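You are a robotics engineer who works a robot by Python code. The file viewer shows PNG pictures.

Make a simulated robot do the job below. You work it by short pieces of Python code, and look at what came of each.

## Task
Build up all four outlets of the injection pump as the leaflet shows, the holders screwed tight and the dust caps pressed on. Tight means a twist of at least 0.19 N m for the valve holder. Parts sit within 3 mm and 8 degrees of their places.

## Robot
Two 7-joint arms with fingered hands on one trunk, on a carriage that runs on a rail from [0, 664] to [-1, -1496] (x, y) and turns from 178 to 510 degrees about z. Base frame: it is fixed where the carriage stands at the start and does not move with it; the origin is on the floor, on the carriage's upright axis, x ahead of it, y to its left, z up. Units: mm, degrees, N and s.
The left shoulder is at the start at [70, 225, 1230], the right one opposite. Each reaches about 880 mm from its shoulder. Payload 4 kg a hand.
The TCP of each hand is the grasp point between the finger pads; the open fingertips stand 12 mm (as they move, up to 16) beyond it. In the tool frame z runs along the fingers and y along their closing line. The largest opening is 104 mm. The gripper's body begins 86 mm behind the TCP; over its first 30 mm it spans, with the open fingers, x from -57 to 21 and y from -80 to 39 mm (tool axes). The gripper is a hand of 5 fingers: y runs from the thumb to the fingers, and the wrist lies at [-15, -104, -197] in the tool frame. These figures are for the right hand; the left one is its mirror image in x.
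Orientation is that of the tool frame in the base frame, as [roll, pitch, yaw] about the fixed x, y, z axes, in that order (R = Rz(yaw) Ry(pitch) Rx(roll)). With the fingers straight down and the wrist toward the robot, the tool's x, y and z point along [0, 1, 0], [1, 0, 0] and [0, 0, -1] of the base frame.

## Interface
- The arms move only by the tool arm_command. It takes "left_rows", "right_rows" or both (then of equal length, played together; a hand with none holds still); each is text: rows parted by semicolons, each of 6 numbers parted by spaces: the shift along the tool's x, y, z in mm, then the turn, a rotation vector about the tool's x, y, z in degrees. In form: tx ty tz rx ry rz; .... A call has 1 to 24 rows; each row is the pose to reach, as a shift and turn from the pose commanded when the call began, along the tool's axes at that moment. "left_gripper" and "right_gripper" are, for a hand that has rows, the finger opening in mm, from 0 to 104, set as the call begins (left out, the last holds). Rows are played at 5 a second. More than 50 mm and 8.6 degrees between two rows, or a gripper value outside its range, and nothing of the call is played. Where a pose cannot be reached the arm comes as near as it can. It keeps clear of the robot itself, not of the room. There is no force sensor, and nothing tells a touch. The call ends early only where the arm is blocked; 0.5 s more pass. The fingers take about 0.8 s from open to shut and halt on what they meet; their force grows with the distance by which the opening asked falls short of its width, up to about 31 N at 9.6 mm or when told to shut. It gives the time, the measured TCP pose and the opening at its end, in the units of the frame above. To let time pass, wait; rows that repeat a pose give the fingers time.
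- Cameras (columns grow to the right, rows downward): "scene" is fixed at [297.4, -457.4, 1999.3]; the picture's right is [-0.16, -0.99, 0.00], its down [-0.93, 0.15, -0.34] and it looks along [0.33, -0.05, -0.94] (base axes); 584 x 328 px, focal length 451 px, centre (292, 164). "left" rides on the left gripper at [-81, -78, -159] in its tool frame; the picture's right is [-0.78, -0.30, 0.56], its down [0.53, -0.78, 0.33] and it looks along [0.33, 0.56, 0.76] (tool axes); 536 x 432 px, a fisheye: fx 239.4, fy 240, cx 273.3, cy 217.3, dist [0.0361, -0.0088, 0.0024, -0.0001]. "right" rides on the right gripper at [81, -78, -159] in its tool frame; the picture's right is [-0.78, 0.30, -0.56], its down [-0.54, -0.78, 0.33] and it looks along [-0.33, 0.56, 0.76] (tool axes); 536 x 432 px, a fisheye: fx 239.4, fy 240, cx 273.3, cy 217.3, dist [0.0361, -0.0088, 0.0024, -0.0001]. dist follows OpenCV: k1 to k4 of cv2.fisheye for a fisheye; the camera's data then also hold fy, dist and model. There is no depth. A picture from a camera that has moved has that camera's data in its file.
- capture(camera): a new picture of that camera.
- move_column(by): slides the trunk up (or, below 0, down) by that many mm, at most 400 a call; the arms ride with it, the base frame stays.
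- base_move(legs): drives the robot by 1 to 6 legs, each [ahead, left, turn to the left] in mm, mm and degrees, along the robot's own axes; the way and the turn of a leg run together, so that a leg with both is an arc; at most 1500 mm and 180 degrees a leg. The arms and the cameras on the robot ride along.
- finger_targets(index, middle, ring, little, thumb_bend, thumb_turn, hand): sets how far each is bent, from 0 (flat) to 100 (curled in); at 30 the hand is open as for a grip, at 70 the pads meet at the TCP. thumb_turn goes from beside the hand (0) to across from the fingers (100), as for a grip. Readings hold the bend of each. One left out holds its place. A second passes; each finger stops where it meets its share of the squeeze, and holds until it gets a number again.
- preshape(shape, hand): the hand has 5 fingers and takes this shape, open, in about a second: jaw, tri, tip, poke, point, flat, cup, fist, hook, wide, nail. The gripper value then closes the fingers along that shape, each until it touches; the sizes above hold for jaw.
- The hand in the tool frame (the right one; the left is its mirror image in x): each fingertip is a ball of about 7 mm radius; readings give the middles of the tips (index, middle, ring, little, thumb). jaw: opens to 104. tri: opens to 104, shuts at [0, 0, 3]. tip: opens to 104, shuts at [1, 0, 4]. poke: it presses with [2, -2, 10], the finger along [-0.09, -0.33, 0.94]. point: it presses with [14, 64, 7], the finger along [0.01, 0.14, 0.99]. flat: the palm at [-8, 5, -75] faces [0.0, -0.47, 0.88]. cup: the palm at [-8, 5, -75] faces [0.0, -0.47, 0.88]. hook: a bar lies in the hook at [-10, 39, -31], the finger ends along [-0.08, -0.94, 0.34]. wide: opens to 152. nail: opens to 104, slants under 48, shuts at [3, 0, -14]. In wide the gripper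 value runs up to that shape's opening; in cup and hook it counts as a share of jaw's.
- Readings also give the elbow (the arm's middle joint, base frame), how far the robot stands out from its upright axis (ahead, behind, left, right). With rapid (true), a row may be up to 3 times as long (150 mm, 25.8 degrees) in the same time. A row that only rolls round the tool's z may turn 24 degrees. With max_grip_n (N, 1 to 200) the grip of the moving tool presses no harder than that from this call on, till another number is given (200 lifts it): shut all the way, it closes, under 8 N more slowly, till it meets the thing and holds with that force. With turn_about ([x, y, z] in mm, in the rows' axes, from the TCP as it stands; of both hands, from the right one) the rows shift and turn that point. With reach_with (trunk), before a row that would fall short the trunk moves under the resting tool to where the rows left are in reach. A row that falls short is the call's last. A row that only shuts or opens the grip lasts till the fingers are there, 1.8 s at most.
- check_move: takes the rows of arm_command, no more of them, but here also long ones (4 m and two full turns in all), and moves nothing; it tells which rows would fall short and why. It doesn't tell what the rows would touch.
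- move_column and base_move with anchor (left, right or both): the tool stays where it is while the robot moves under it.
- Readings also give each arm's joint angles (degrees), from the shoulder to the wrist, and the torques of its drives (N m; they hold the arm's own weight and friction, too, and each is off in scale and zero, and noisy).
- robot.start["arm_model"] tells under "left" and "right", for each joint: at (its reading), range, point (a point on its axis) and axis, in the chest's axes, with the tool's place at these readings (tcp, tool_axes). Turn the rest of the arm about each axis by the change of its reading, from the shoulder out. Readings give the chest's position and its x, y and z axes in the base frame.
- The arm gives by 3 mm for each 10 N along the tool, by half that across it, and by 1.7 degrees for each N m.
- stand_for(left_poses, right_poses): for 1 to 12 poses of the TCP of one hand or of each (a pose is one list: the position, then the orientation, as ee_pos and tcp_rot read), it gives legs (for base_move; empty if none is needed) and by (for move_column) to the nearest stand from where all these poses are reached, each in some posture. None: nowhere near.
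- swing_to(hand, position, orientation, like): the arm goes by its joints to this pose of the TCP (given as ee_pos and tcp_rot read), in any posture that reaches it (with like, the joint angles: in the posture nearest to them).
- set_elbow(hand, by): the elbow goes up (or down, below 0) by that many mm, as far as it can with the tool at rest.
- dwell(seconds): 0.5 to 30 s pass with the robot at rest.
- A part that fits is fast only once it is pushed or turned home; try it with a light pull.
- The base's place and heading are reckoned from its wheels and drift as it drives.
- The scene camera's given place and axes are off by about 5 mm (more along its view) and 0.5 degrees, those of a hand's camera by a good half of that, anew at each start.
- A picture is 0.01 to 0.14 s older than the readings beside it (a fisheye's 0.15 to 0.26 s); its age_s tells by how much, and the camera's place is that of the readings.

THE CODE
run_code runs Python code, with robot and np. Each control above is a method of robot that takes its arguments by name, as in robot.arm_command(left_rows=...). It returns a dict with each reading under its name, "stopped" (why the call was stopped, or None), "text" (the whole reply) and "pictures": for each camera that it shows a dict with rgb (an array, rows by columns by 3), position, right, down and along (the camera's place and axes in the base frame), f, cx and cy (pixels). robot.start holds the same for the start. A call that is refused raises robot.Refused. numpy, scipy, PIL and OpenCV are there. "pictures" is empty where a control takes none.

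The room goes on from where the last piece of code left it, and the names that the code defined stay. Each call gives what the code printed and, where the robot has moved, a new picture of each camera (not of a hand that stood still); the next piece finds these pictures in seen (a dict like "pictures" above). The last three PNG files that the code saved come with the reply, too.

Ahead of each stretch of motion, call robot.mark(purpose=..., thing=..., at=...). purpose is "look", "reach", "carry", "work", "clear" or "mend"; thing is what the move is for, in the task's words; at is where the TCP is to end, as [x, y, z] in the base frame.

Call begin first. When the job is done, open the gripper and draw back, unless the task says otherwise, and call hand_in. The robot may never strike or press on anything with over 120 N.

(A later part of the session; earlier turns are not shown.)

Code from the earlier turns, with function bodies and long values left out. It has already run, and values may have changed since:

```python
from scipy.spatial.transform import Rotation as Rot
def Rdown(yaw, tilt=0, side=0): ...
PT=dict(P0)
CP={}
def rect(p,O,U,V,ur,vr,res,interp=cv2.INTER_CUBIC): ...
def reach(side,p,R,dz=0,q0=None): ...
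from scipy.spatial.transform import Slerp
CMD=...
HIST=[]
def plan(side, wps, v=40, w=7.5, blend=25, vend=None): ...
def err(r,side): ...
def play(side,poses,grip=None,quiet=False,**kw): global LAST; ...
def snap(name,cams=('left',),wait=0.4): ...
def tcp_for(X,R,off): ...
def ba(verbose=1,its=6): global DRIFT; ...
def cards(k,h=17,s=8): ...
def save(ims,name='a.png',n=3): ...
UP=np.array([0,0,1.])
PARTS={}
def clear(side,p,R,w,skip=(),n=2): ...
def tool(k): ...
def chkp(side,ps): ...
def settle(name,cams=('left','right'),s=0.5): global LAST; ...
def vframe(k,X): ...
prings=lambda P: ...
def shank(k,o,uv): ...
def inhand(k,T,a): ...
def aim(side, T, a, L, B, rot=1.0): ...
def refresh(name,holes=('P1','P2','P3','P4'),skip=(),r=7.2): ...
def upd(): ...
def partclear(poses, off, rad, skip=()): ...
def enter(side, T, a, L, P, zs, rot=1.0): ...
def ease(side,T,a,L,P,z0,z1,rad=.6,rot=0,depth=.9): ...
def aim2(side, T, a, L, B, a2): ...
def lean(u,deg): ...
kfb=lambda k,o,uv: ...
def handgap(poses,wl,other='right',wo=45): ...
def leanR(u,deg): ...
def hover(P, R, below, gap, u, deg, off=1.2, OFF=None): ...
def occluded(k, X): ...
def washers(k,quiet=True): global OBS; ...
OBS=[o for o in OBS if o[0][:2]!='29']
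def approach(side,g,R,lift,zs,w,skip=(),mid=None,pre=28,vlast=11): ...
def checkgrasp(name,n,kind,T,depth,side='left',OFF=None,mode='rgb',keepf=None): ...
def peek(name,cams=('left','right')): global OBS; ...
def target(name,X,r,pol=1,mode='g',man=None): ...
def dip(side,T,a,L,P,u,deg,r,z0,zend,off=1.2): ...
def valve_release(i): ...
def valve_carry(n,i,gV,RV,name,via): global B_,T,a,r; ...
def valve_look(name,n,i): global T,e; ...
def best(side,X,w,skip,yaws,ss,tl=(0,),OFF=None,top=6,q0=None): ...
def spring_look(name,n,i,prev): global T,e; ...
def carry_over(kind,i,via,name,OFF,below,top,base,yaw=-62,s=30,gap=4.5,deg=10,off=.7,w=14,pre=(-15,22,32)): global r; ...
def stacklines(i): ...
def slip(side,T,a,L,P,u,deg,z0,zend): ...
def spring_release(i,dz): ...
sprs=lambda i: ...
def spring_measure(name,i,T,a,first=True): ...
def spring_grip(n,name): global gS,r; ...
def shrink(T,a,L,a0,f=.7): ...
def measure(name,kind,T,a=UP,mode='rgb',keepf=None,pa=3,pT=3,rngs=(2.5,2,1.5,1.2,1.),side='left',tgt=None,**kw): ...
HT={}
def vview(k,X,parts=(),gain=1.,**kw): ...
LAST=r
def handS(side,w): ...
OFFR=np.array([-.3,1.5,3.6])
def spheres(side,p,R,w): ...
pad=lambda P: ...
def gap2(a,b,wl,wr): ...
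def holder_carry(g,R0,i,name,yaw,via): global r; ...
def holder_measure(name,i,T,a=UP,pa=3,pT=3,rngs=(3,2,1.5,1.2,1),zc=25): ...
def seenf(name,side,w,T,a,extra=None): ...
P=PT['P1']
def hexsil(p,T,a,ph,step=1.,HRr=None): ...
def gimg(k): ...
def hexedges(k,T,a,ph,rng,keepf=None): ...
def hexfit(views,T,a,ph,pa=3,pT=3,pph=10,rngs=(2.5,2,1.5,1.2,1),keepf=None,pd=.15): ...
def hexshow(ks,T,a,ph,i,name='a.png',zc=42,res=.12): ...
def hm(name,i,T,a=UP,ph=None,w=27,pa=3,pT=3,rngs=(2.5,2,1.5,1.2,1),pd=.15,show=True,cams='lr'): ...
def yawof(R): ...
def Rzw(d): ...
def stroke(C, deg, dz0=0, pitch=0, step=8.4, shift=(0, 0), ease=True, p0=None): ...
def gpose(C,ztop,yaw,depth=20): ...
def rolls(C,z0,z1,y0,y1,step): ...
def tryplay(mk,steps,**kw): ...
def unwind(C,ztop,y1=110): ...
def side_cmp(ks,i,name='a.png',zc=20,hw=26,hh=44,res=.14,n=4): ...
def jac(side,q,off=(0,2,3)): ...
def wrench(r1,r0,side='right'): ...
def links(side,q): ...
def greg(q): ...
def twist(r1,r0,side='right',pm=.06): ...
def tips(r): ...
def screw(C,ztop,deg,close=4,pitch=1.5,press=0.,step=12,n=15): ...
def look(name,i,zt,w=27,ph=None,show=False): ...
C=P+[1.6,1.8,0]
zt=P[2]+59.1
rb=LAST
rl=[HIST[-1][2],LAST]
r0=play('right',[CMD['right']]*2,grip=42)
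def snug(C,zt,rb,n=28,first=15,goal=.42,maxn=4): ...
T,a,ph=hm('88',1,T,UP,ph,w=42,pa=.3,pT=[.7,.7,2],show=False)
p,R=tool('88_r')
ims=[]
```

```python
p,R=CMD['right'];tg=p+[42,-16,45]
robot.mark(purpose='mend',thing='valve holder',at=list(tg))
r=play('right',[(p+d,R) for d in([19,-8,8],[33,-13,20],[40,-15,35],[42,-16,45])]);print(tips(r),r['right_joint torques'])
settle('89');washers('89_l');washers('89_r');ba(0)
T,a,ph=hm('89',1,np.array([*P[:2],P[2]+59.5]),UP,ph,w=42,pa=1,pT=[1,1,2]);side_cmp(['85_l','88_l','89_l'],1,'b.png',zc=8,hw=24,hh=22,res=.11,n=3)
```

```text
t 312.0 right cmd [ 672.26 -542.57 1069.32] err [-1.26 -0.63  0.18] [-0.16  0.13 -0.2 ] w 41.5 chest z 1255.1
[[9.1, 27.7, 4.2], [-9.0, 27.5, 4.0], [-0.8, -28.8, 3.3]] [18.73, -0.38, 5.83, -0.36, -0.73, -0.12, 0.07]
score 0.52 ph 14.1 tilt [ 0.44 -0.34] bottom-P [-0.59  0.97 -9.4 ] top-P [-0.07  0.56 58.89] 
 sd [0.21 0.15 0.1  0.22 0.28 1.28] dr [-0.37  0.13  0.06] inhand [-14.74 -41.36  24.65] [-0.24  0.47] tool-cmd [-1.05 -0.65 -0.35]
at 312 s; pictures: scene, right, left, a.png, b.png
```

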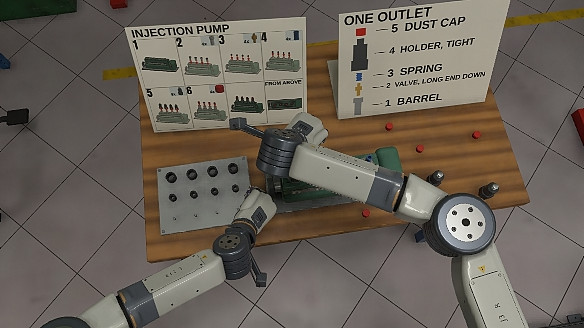

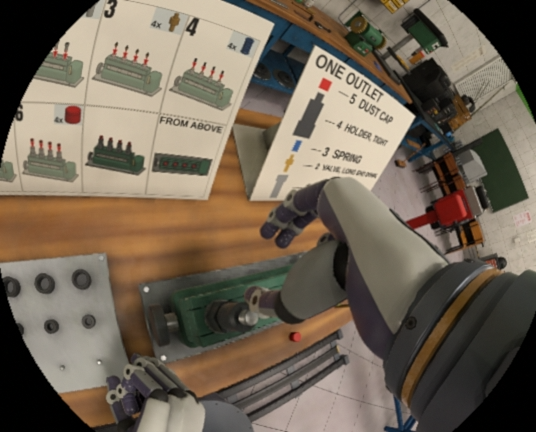

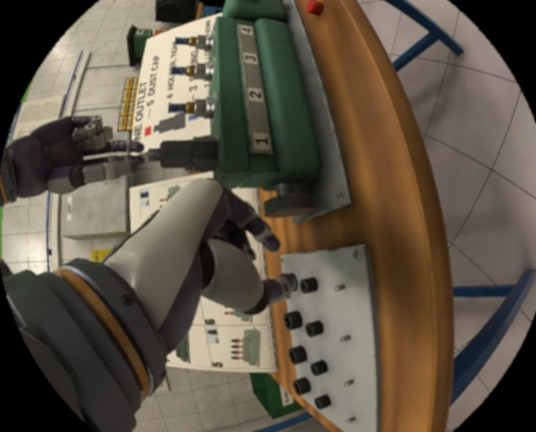

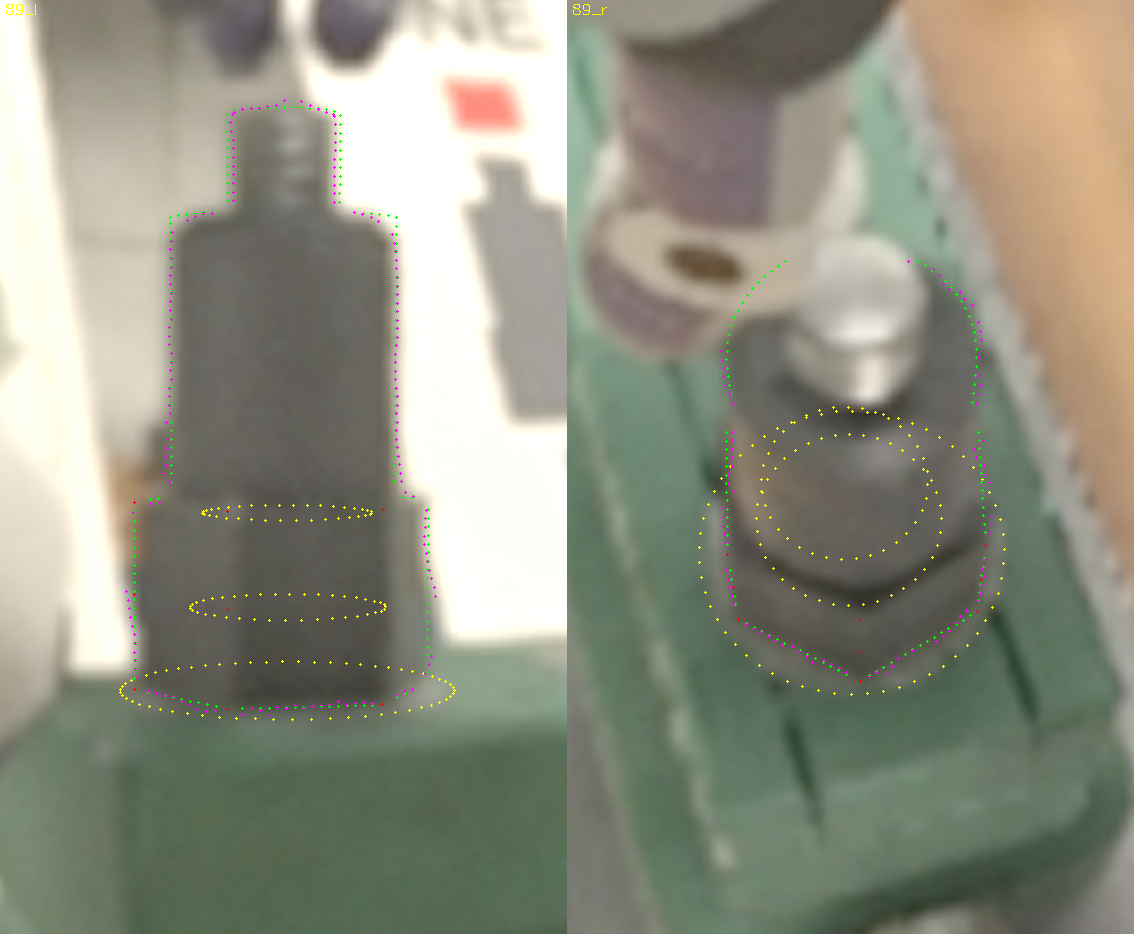

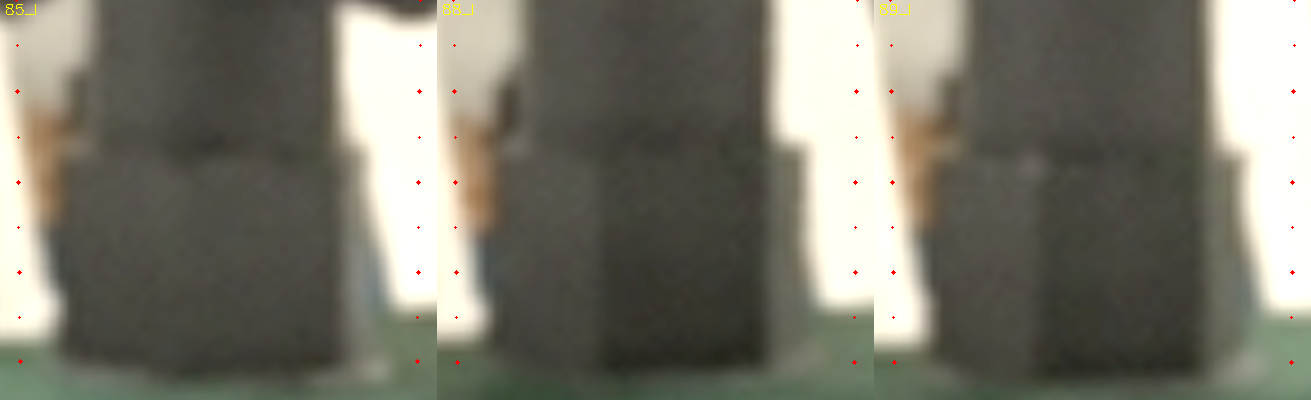

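```python
def placed(i):
    x,y=PT['P%d'%i][:2];PARTS['v%d'%i]=(x,y,6.9,1044.3);PARTS['h%d'%i]=(x,y,13.5,1032);PARTS['x%d'%i]=(x,y,18,998.5)
placed(1);PH={1:ph}
P2=PT['P2']
for w in(42,38,27):
  for dp,zt_ in((20,1044.3),(18,1044.3),(20,1050)):
    print(w,dp,zt_,min(clear('right',*gpose(P2,zt_,y,dp),w,('v2','P2'),1)[0]+(y,) for y in range(-70,115,5)))
print(HT)
for n in('H3','H4','H2'):
    for y in(-30,-15,0,15,30,45):
        R=Rdown(y);g=tcp_for(HT[n]-[0,0,22],R,OFFR);print(n,y,clear('right',g,R,42,(n,n+'x')+(('H3','H3x') if n=='H2' else ()),2),np.round(reach('right',g,R)[1],1))
```

```text
42 20 1044.3 (5.7, 'h1', 14, 105)
42 18 1044.3 (6.4, 'h1', 14, 105)
42 20 1050 (7.4, 'h1', 38, 110)
38 20 1044.3 (7.4, 'h1', 14, 110)
38 18 1044.3 (8.1, 'h1', 14, 110)
38 20 1050 (9.3, 'h1', 38, 110)
27 20 1044.3 (12.5, 'h1', 14, 110)
27 18 1044.3 (13.0, 'h1', 14, 110)
27 20 1050 (14.1, 'h1', 8, -70)
{'H1': array([ 708.08, -688.59,  928.1 ]), 'H2': array([ 596.08, -828.09,  928.1 ]), 'H3': array([ 593.62, -894.93,  928.1 ]), 'H4': array([  541.45, -1023.19,   928.1 ])}
H3 -30 [(35.9, 'H2', 9), (38.9, 'table', 0)] 0.0
H3 -15 [(38.9, 'table', 0), (44.7, 'H2', 9)] 0.0
H3 0 [(38.9, 'table', 0), (41.7, 'H2', 0)] 0.0
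H3 15 [(34.1, 'H2', 2), (36.6, 'H2x', 0)] 0.0
H3 30 [(26.0, 'H2', 2), (31.0, 'H2x', 0)] 0.0
H3 45 [(19.0, 'H2', 2), (26.7, 'H2x', 0)] 0.0
H4 -30 [(38.9, 'table', 0), (113.0, 'H3x', 0)] 0.0
H4 -15 [(38.9, 'table', 0), (105.9, 'H3x', 0)] 0.0
H4 0 [(38.9, 'table', 0), (98.9, 'H3', 3)] 0.0
H4 15 [(38.9, 'table', 0), (91.9, 'H3', 3)] 0.0
H4 30 [(38.9, 'table', 0), (86.6, 'H3', 3)] 0.0
H4 45 [(38.9, 'table', 0), (83.9, 'H3', 3)] 0.0
H2 -30 [(16.0, 'gov', 12), (23.0, 'lever', 11)] 0.0
H2 -15 [(24.7, 'gov', 6), (34.1, 'lever', 11)] 0.0
H2 0 [(17.7, 'gov', 6), (36.6, 'plate', 0)] 0.0
H2 15 [(11.4, 'gov', 5), (34.7, 'plate', 0)] 0.0
H2 30 [(5.0, 'gov', 4), (33.7, 'lever', 5)] 0.0
H2 45 [(-0.1, 'gov', 4), (26.1, 'lever', 5)] 0.0
at 312 s; pictures: none, as the robot has not moved
```

```python
def reach_holder(n,yaw,name,mid,lift=8):
    R=Rdown(yaw);g=tcp_for(HT[n]-[0,0,22],R,OFFR);p,R0=CMD['right'];sl=Slerp([0,1],Rot.from_matrix([R0,R]))
    wp=[(p+[0,0,lift],R0,16)]*(lift>0)+[(m,sl((j+1)/(len(mid)+.3)).as_matrix(),42) for j,m in enumerate(mid)]+[(g+[0,0,60],R,36),(g+[0,0,36],R,14)]
    PR=plan('right',wp,blend=30);print(len(PR),[clear('right',p,R,42,(),1)[0][:2] for p,R in PR],round(min(gap2(CMD['left'],b,22,42) for b in PR)))
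    robot.mark(purpose='reach',thing='valve holder',at=list(g));assert chkp('right',PR)
    r=play('right',PR,grip=42);UNL.append(r);settle(name);UNL.append(LAST);washers(name+'_r');ba(0);k=name+'_r';kf=seenf(name,'right',42,HT[n],UP)
    res=[]
    for p0 in(0,15,30,45):
        o=hexfit([k],HT[n],UP,p0,.01,[3,3,.1],10,(2.5,2,1.5,1.2,1),kf);res.append((hexfit.score,o,hexfit.E))
    sc,(T2,a2,ph),hexfit.E=max(res,key=lambda s:s[0]);p,Rt=tool(k);e=(T2-HT[n])-(p-CMD['right'][0])
    print('score',sc,'seen-map',T2-HT[n],'ph',ph,'tool-cmd',p-CMD['right'][0],'e',e);hexshow([k],T2,a2,ph,0)
    return g+e*[1,1,0],R,ph
UNL=[h[2] for h in HIST if 'right_joint torques' in h[2] and(h[2]['time']<201.5 or h[2]['right_gripper_width']>40) and abs(h[2]['time']-309.9)>.3]+[rb]
g,R0,ph=reach_holder('H3',20,'90',[[640,-690,1078],[598,-860,1040]],lift=0)
```

```text
13 [(20.5, 'v1'), (36.0, 'v2'), (38.6, 'v3'), (44.9, 'v4'), (40.4, 'v4'), (51.3, 'v4'), (70.4, 'gov'), (70.6, 'gov'), (70.6, 'gov'), (50.3, 'H3'), (30.1, 'H3'), (17.8, 'H3'), (12.5, 'H3')] 104
every row is in reach
t 316.0 right cmd [ 592.11 -895.16  945.7 ] err [-0.61 -1.54  0.7 ] [-0.22  0.03 -0.1 ] w 41.5 chest z 1257.7
score 0.6200437988868546 seen-map [-0.74  0.06  0.01] ph 45.94299622496469 tool-cmd [-0.96 -1.87  0.39] e [ 0.22  1.93 -0.38]
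at 317 s; pictures: scene, right, a.png
```

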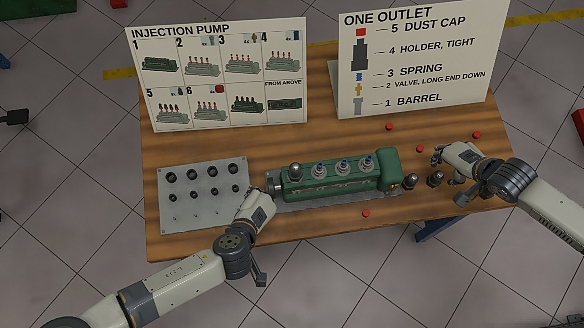

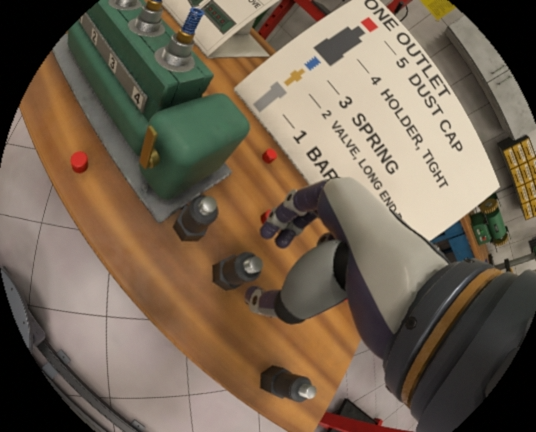

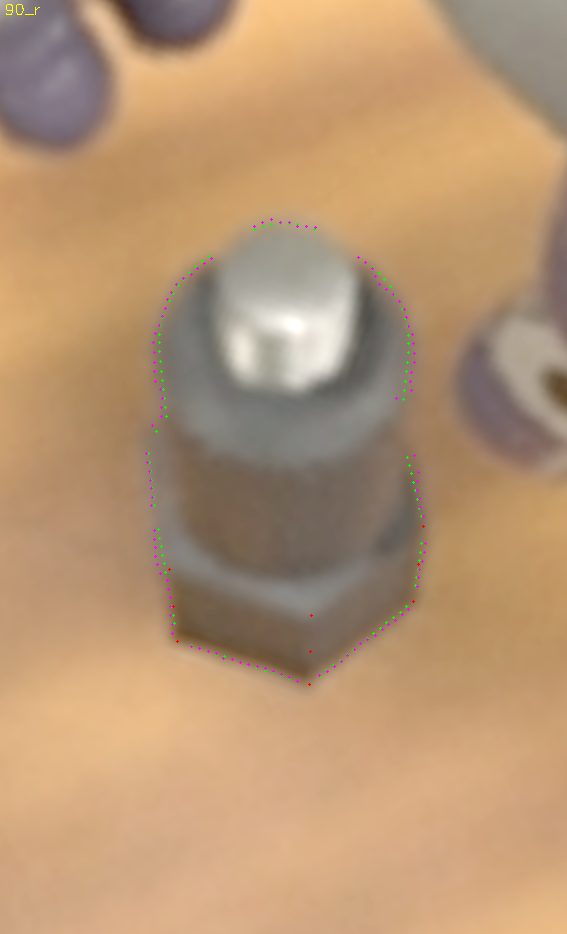

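```python
def pick_holder(n,g,R0):
    robot.mark(purpose='reach',thing='valve holder',at=list(g))
    play('right',plan('right',[(g+[0,0,22],R0,12),(g,R0,10)],blend=5));r=play('right',[(g,R0)]*4,grip=0,max_grip_n=18);print(tips(r))
    assert 30<r['right_fingertips'][0][1]-r['right_fingertips'][4][1]<39
    PARTS.pop(n,None);PARTS.pop(n+'x',None)
pick_holder('H3',g,R0)
Tg=holder_carry(g,R0,2,'91',110,[(g+[0,0,50],R0,16),([600,-870,1060],Rdown(45),40),([630,-740,1100],Rdown(85),40)])
T,a,ph=hm('91',2,Tg,UP,None)
```

```text
t 317.8 right cmd [ 592.33 -893.23  909.7 ] err [-1.23 -2.07  0.4 ] [-0.29  0.21  0.1 ] w 41.5 chest z 1259.8
t 319.9 right cmd [ 592.33 -893.23  909.7 ] err [-1.23 -2.07  0.4 ] [-0.2   0.25  0.1 ] w 20.0 chest z 1259.8
[[9.4, 16.2, 3.7], [-8.8, 17.0, 4.1], [0.1, -19.1, 2.9]]
21 (29.4, 'H2', 2, 0) [(28.6, 'H2x'), (28.6, 'H2x'), (28.3, 'H2x'), (30.6, 'H2'), (24.5, 'H2'), (46.2, 'H2'), (59.9, 'gov'), (43.9, 'gov'), (51.4, 'gov'), (56.6, 'upper'), (47.8, 'P4'), (28.3, 'v4'), (22.6, 'v4'), (22.6, 'v4'), (21.3, 'v3'), (20.0, 'v3'), (18.7, 'v3'), (17.4, 'v3'), (14.9, 'v2'), (9.9, 'v2'), (6.1, 'v2')] 119
every row is in reach
t 324.5 right cmd [ 630.07 -588.63 1081.9 ] err [-1.87 -0.67  1.2 ] [-0.26  0.12 -0.1 ] w 19.3 chest z 1259.8
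[[9.4, 16.2, 3.7], [-8.8, 17.0, 4.1], [-25.3, -5.1, -65.4], [-36.3, -6.2, -69.6], [0.1, -18.1, 2.4]] [86.7, 11.5, -76.9, 47.1, 114.8, -87.3, -74.5] ["right joints allow a turn about the tool's z of: [210.0, -20.0]"]
[7, 6] 0 1
[(np.float64(0.5), 20), (np.float64(0.51), 20), (np.float64(0.5), 20), (np.float64(0.45), 29), (np.float64(0.45), 29), (np.float64(0.46), 30)]
score 0.51 ph 19.8 tilt [-1.06  1.14] bottom-P [-0.03 -0.22 46.8 ] top-P [ -1.29   1.14 115.07] 
 sd [0.18 0.23 0.11 0.26 0.22 0.7 ] dr [-0.03  0.03  0.19] inhand [ -0.49   2.03 -18.93] [0.7 1.3] tool-cmd [-1.3   0.52 -0.18]
at 325 s; pictures: scene, right, a.png
```

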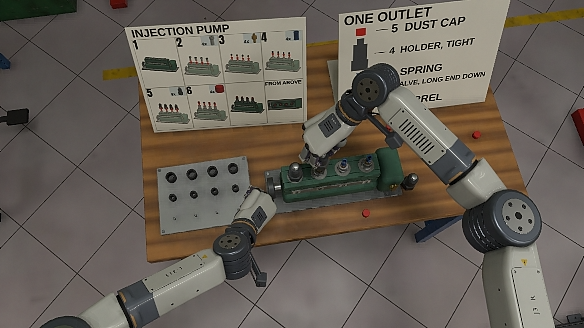

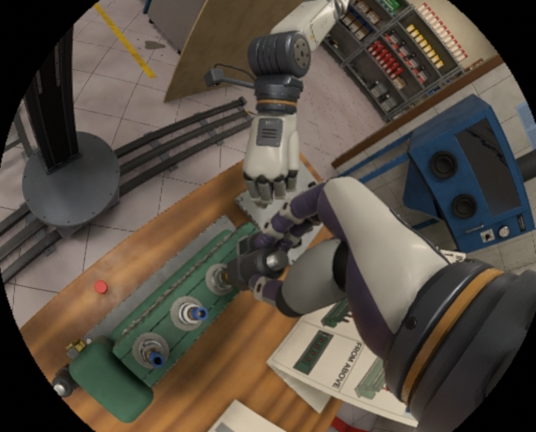

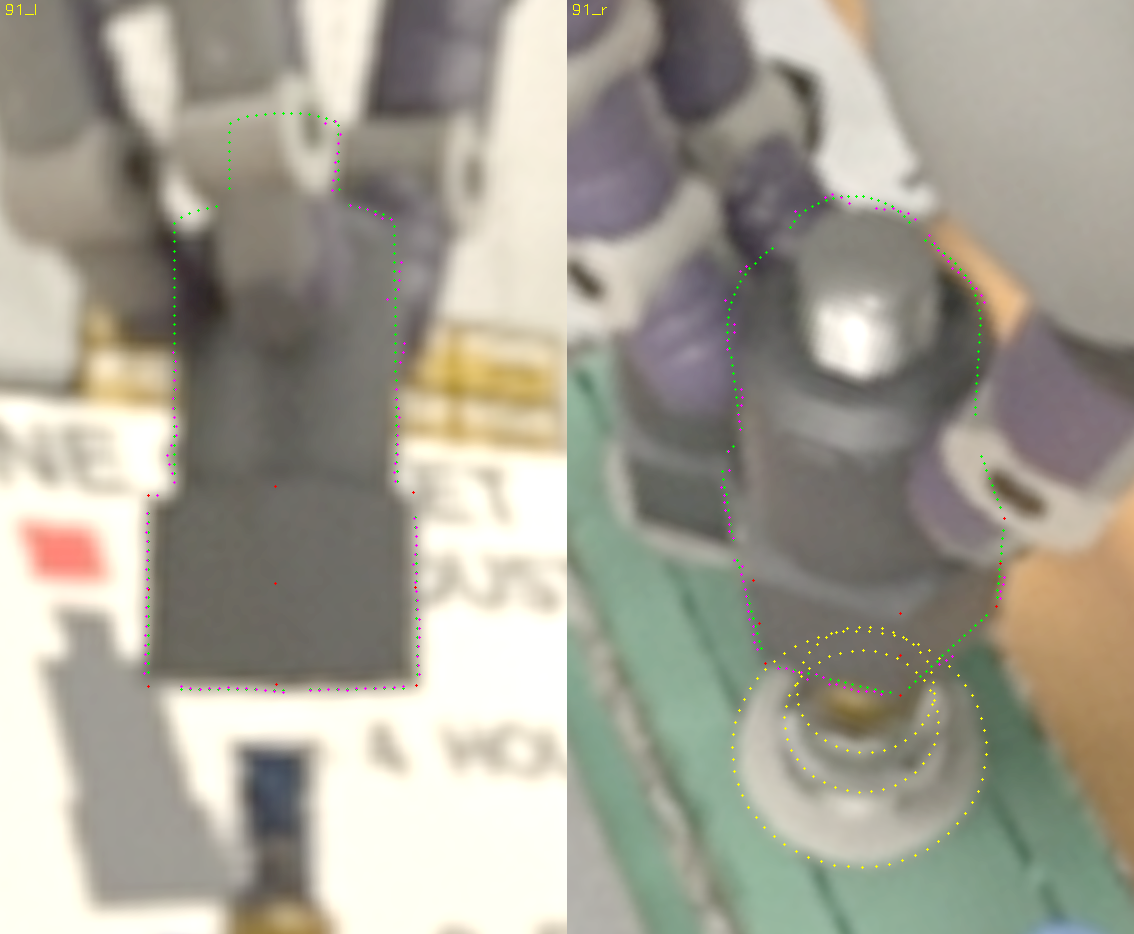

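```python
P=PT['P2'];p,R=CMD['right'];B=T-68.3*a;tg=p+(P+[0,0,13.7]-B)
robot.mark(purpose='carry',thing='valve holder',at=list(tg-[0,0,17]))
r=play('right',plan('right',[(tg,R,9)]));settle('92');washers('92_l');washers('92_r');ba(0)
T,a,ph=hm('92',2,P+[0,0,13.7+68.3],UP,ph)
```

```text
t 326.5 right cmd [ 630.1  -588.41 1048.8 ] err [-1.3  -0.99  1.2 ] [-0.26  0.12 -0.1 ] w 19.3 chest z 1259.8
score 0.45 ph 18.4 tilt [-0.84 -0.35] bottom-P [ 0.42 -0.74 12.91] top-P [-0.59 -1.16 81.2 ] 
 sd [0.17 0.17 0.17 0.21 0.21 0.81] dr [-0.05 -0.07  0.13] inhand [ -0.83   0.48 -18.19] [ 1.01 -0.15] tool-cmd [-1.47 -0.62 -0.23]
at 327 s; pictures: scene, right, a.png
```

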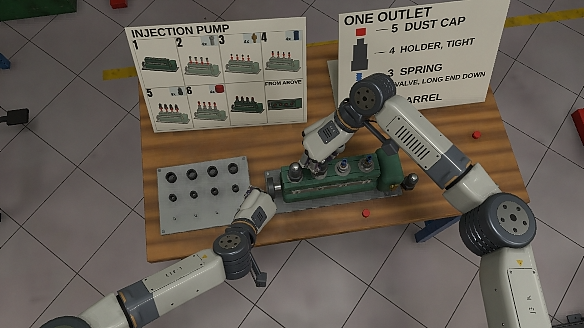

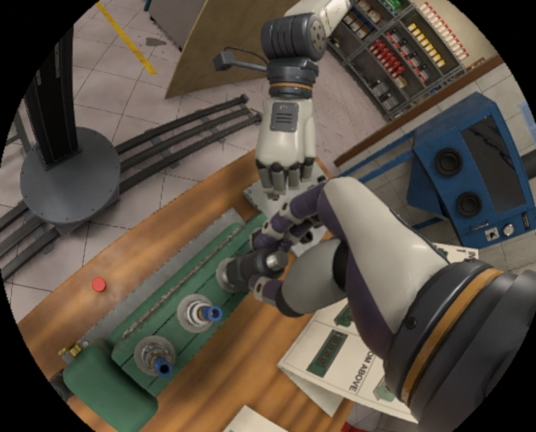

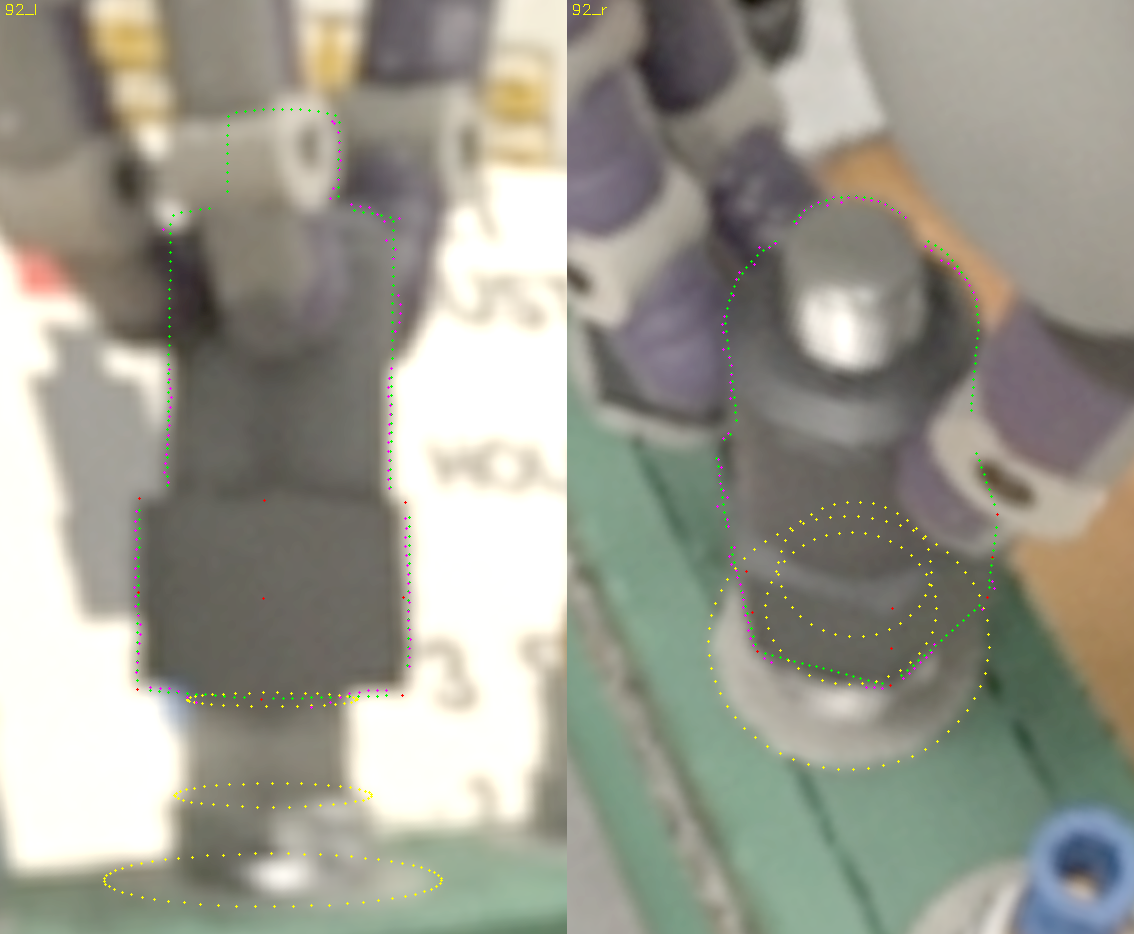

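```python
def set_holder(i,name,T,a,ph,gain=.8):
    P=PT['P%d'%i];p,R=CMD['right'];B=T-68.3*a;d=(P-B)*[gain,gain,0];z0=B[2]-P[2]
    r=play('right',[(p+d+[0,0,z-z0],R) for z in(z0-2,7,3,.5,-1.5,-3.3,-5)]);settle(name);washers(name+'_l');washers(name+'_r');ba(0)
    o=hm(name,i,P+[0,0,-2.5+68.3],UP,ph);print(tips(LAST),LAST['right_joint torques']);return o
T,a,ph=set_holder(2,'93',T,a,ph)
```

```text
t 328.5 right cmd [ 629.77 -587.82 1030.89] err [-0.17 -0.68  1.91] [-0.13  0.06 -0.1 ] w 18.7 chest z 1259.8
score 0.53 ph 19.0 tilt [-0.1   0.02] bottom-P [ 0.15  0.21 -3.52] top-P [ 0.03  0.24 64.78] 
 sd [0.17 0.17 0.17 0.2  0.2  0.75] dr [ 0.1  -0.07  0.03] inhand [ -0.83   0.3  -18.49] [ 0.2  -0.08] tool-cmd [-0.59  0.36  0.96]
[[8.8, 15.7, 4.7], [-8.8, 17.0, 4.1], [0.1, -18.1, 2.4]] [19.88, -0.5, 5.76, 1.49, 0.65, -0.07, 0.05]
at 329 s; pictures: scene, right, a.png
```

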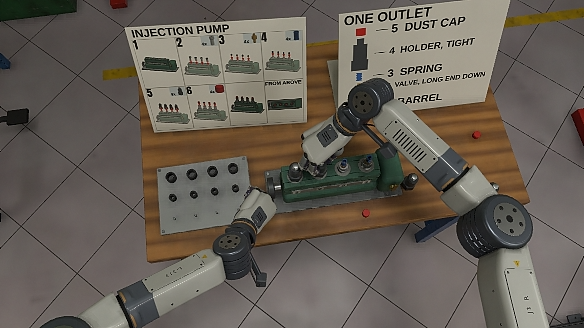

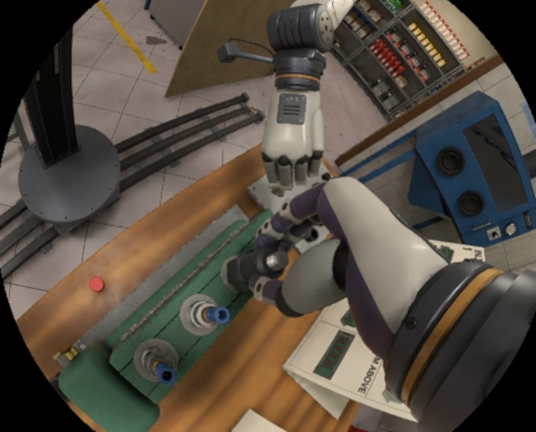

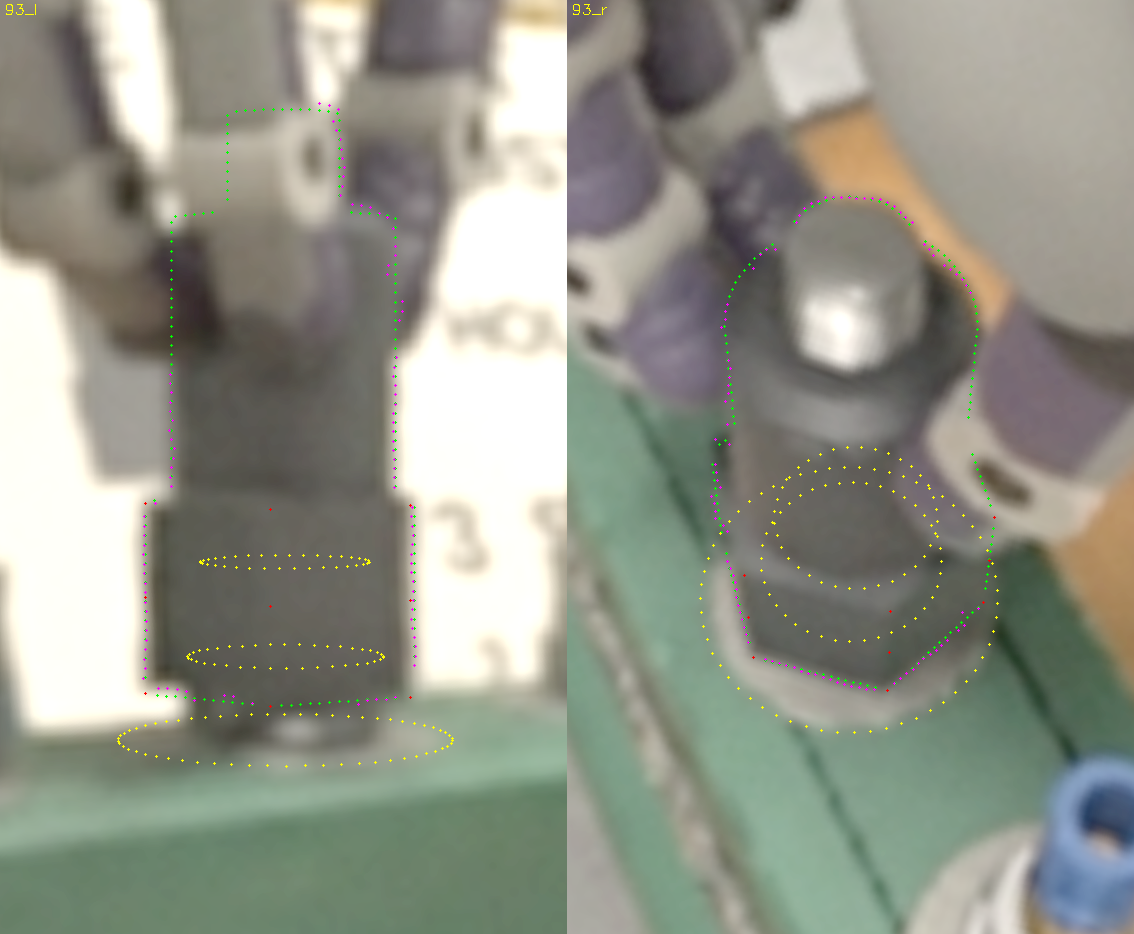

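```python
OFFH=np.array([0,1.2,0]);WO=39
def gpose(C,ztop,yaw,depth=19):
    R=Rdown(yaw);return np.array([C[0],C[1],ztop-depth])-R@OFFH,R
def unwind(C,ztop,y1=110):
    y0=yawof(CMD['right'][1]);robot.mark(purpose='reach',thing='valve holder',at=list(gpose(C,ztop,y1)[0]))
    r=play('right',[gpose(C,ztop,y0)]*2+rolls(C,ztop,ztop,y0,y1,21),grip=WO,quiet=True);UNL.append(r);return r
def track(name,i,zt,ph,deg,w=27):
    peek_(name);ex=(ph-deg)%60;Tq=np.array([*PT['P%d'%i][:2],zt]);kf=seenf(name,'right',w,Tq,UP);ks=[name+'_l',name+'_r'];res=[]
    for p0 in(0,10,20,30,40,50):
        o=hexfit(ks,Tq,UP,ex+p0,.3,[.7,.7,1.5],10,(2.5,2,1.5,1.2,1),kf);res.append((hexfit.score,o,hexfit.E))
    sc,(T,a,ph2),hexfit.E=max(res,key=lambda s:s[0]);lag=(ph2-ex+20)%60-20
    print(name,'score %.2f ph %.1f lag %.1f bottom %.2f'%(sc,ph2,lag,T[2]-68.3-PT['P%d'%i][2]),'inhand',inhand(name+'_r',T,a)[0],'err',err(LAST,'right')[0],'j7',LAST['right_joint torques'][6]);return T,ph2,lag
def peek_(name):
    global OBS
    snap(name,('left','right'),0)
    for c in 'lr':cards(name+'_'+c);washers(name+'_'+c)
    ba(0)
def first_stroke(i,name,T,ph,deg=180):
    P=PT['P%d'%i];p,R=CMD['right'];ih=inhand(name+'_r',T-[0,0,21],UP)[0];C0=p+R@ih;C=P+[1.3,1.5,0]
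    S_=stroke(C0,deg,0,1.5,step=12,shift=(C-C0)[:2]);robot.mark(purpose='work',thing='valve holder',at=list(S_[-1][0]))
    print(round(min(gap2(CMD['left'],b,22,27) for b in S_)),min(clear('right',p,R,27,('v%d'%i,'P%d'%i),1)[0] for p,R in S_));assert chkp('right',S_)
    r=play('right',S_);print(tips(r));return C
def ztop(i,tot):return PT['P%d'%i][2]+68.3-3.3-tot/240
NP=94;ph0=ph
C=first_stroke(2,'93',T,ph);T,ph,lag=track(str(NP),2,ztop(2,180),ph,180);NP+=1;tot=180-lag
def run(i,nmax,deg=180):
    global NP,T,ph,tot
    for j in range(nmax):
        unwind(C,ztop(i,tot));screw(C,ztop(i,tot),deg);T,ph,lag=track(str(NP),i,ztop(i,tot+deg),ph,deg);NP+=1;tot+=deg-lag;print('total',round(tot))
        if abs(lag)>14 or np.linalg.norm(err(LAST,'right')[0][:2])>5.5:print('STOP');break
if abs(lag)<14:run(2,2)
side_cmp(['93_l',str(NP-1)+'_l'],2,'b.png',zc=8,hw=24,hh=22,res=.11,n=3)
```

```text
91 (12.8, 'h1', 1)
every row is in reach
t 332.6 right cmd [ 631.84 -584.96 1030.14] err [-0.64 -1.04  2.86] [-0.1   0.28 -0.2 ] w 19.7 chest z 1256.7
[[8.1, 16.2, 4.0], [-9.7, 17.2, 3.7], [0.1, -18.1, 2.4]]
94 score 0.51 ph 19.4 lag 0.3 bottom -4.38 inhand [ -0.97   0.09 -18.49] err [-0.64 -1.04  2.86] j7 -0.04
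t 340.7 right cmd [ 630.74 -584.45 1030.05] err [-1.24 -1.85  1.05] [ 0.06  0.13 -0.1 ] w 19.8 chest z 1264.4
[[9.2, 16.7, 4.0], [-9.6, 16.8, 4.2], [-0.5, -18.0, 3.2]] [18.82, -2.91, 6.41, 0.84, -0.18, -0.14, 0.05]
95 score 0.46 ph 22.6 lag 3.3 bottom -4.56 inhand [ -0.13   1.11 -18.08] err [-1.24 -1.85  1.05] j7 0.05
total 356
t 349.8 right cmd [ 630.74 -584.45 1029.3 ] err [-0.44 -1.55  0.6 ] [-0.15 -0.16  0.1 ] w 20.1 chest z 1262.6
[[7.4, 17.4, 4.0], [-9.5, 17.5, 4.3], [-0.2, -18.2, 3.3]] [18.52, -2.32, 6.24, 0.21, -0.29, -0.36, -0.03]
96 score 0.42 ph 26.1 lag 3.5 bottom -5.26 inhand [ -0.07   1.86 -18.7 ] err [-0.44 -1.55  0.6 ] j7 -0.03
total 533
at 350 s; pictures: scene, right, b.png
```

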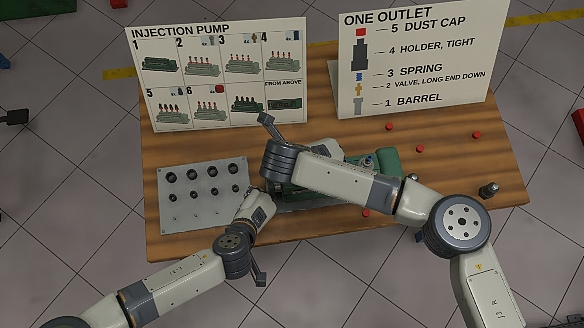

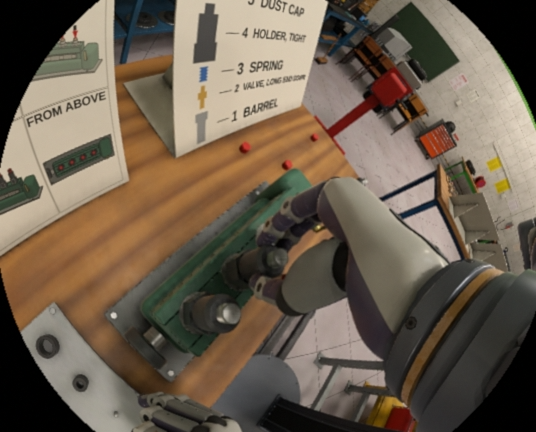

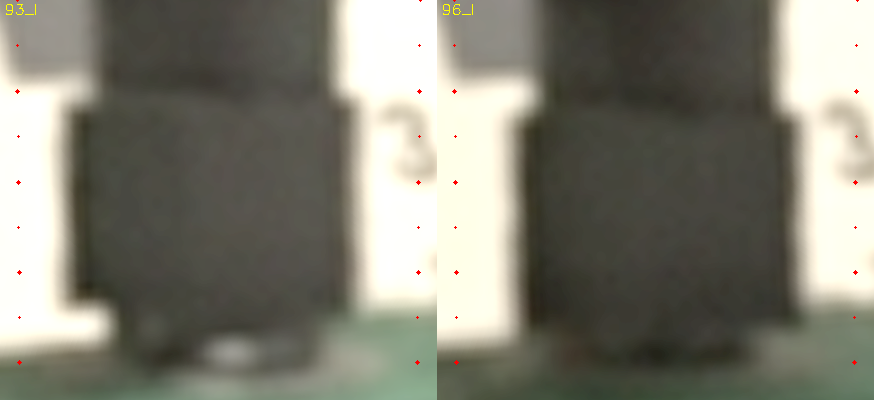

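```python
zt=ztop(2,tot)
print([clear('right',*gpose(C,1044.3,y),WO,('v2','P2'),1)[0] for y in(100,110,120,125,-70,-76,-80)],chkp('right',rolls(C,zt,zt,-70,122,21)+rolls(C,zt,zt,122,-78,21)))
def run(i,nmax,deg=180,y1=110):
    global NP,T,ph,tot
    for j in range(nmax):
        unwind(C,ztop(i,tot),y1);screw(C,ztop(i,tot),deg,step=13);T,ph,lag=track(str(NP),i,ztop(i,tot+deg),ph,deg);NP+=1;tot+=deg-lag;print('total',round(tot))
        if abs(lag)>14 or np.linalg.norm(err(LAST,'right')[0][:2])>5.5:print('STOP');break
run(2,4,194,118)
side_cmp(['93_l',str(NP-1)+'_l'],2,'b.png',zc=8,hw=24,hh=22,res=.11,n=3)
```

```text
right hand would fall short: row 10, 11, 12, 13 (row 10: joint 2, 6 at its end (1 is at the shoulder); short by 0.0 mm and 139.0 degrees; another posture of the arm reaches the last pose; with reach_with the robot looks for a place from which the rows are in reach)
[(6.1, 'h1', 14), (5.3, 'h1', 14), (6.4, 'h1', 14), (7.6, 'h1', 14), (7.2, 'h1', 8), (5.4, 'h1', 8), (4.4, 'h1', 8)] False
t 358.5 right cmd [ 630.86 -584.42 1028.49] err [-0.86 -3.08  1.71] [-0.24 -0.27 -0.  ] w 21.6 chest z 1257.8
[[9.5, 16.6, 3.8], [-8.4, 16.8, 4.8], [-0.1, -18.3, 1.4]] [19.66, -1.9, 6.24, -0.57, -0.72, 0.04, 0.21]
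97 score 0.39 ph 20.2 lag 8.0 bottom -6.23 inhand [ -0.72   3.92 -17.35] err [-0.86 -3.08  1.71] j7 0.21
total 719
t 367.7 right cmd [ 630.86 -584.42 1027.69] err [-1.06 -2.58  2.61] [-0.39 -0.1  -0.3 ] w 18.8 chest z 1251.2
[[7.9, 16.0, 5.1], [-9.1, 17.5, 3.9], [-0.8, -19.4, 2.8]] [18.4, -1.6, 5.98, 0.58, -0.08, -0.38, 0.01]
98 score 0.47 ph 8.2 lag 2.0 bottom -7.28 inhand [ -0.84   0.96 -17.76] err [-1.06 -2.58  2.61] j7 0.01
total 911
t 376.9 right cmd [ 630.86 -584.42 1026.87] err [-1.36 -2.08  0.33] [-0.22 -0.36  0.1 ] w 21.0 chest z 1243.0
[[8.7, 17.2, 4.1], [-8.7, 17.3, 4.7], [0.3, -18.6, 1.4]] [17.81, -2.37, 6.1, -0.58, -0.17, 0.16, 0.08]
99 score 0.47 ph 46.2 lag -7.9 bottom -7.85 inhand [ -0.75   0.84 -17.51] err [-1.36 -2.08  0.33] j7 0.08
total 1113
t 385.7 right cmd [ 630.86 -584.42 1026.  ] err [-2.16 -1.98  0.5 ] [ 0.12 -0.07  0.  ] w 19.9 chest z 1245.8
[[8.8, 18.1, 3.2], [-9.0, 17.2, 4.7], [-0.3, -17.2, 3.6]] [19.94, -2.53, 6.43, -0.64, -0.72, 0.4, 0.18]
100 score 0.45 ph 37.5 lag 5.2 bottom -8.11 inhand [  1.69   1.21 -18.94] err [-2.16 -1.98  0.5 ] j7 0.18
total 1302
at 386 s; pictures: scene, right, b.png
```

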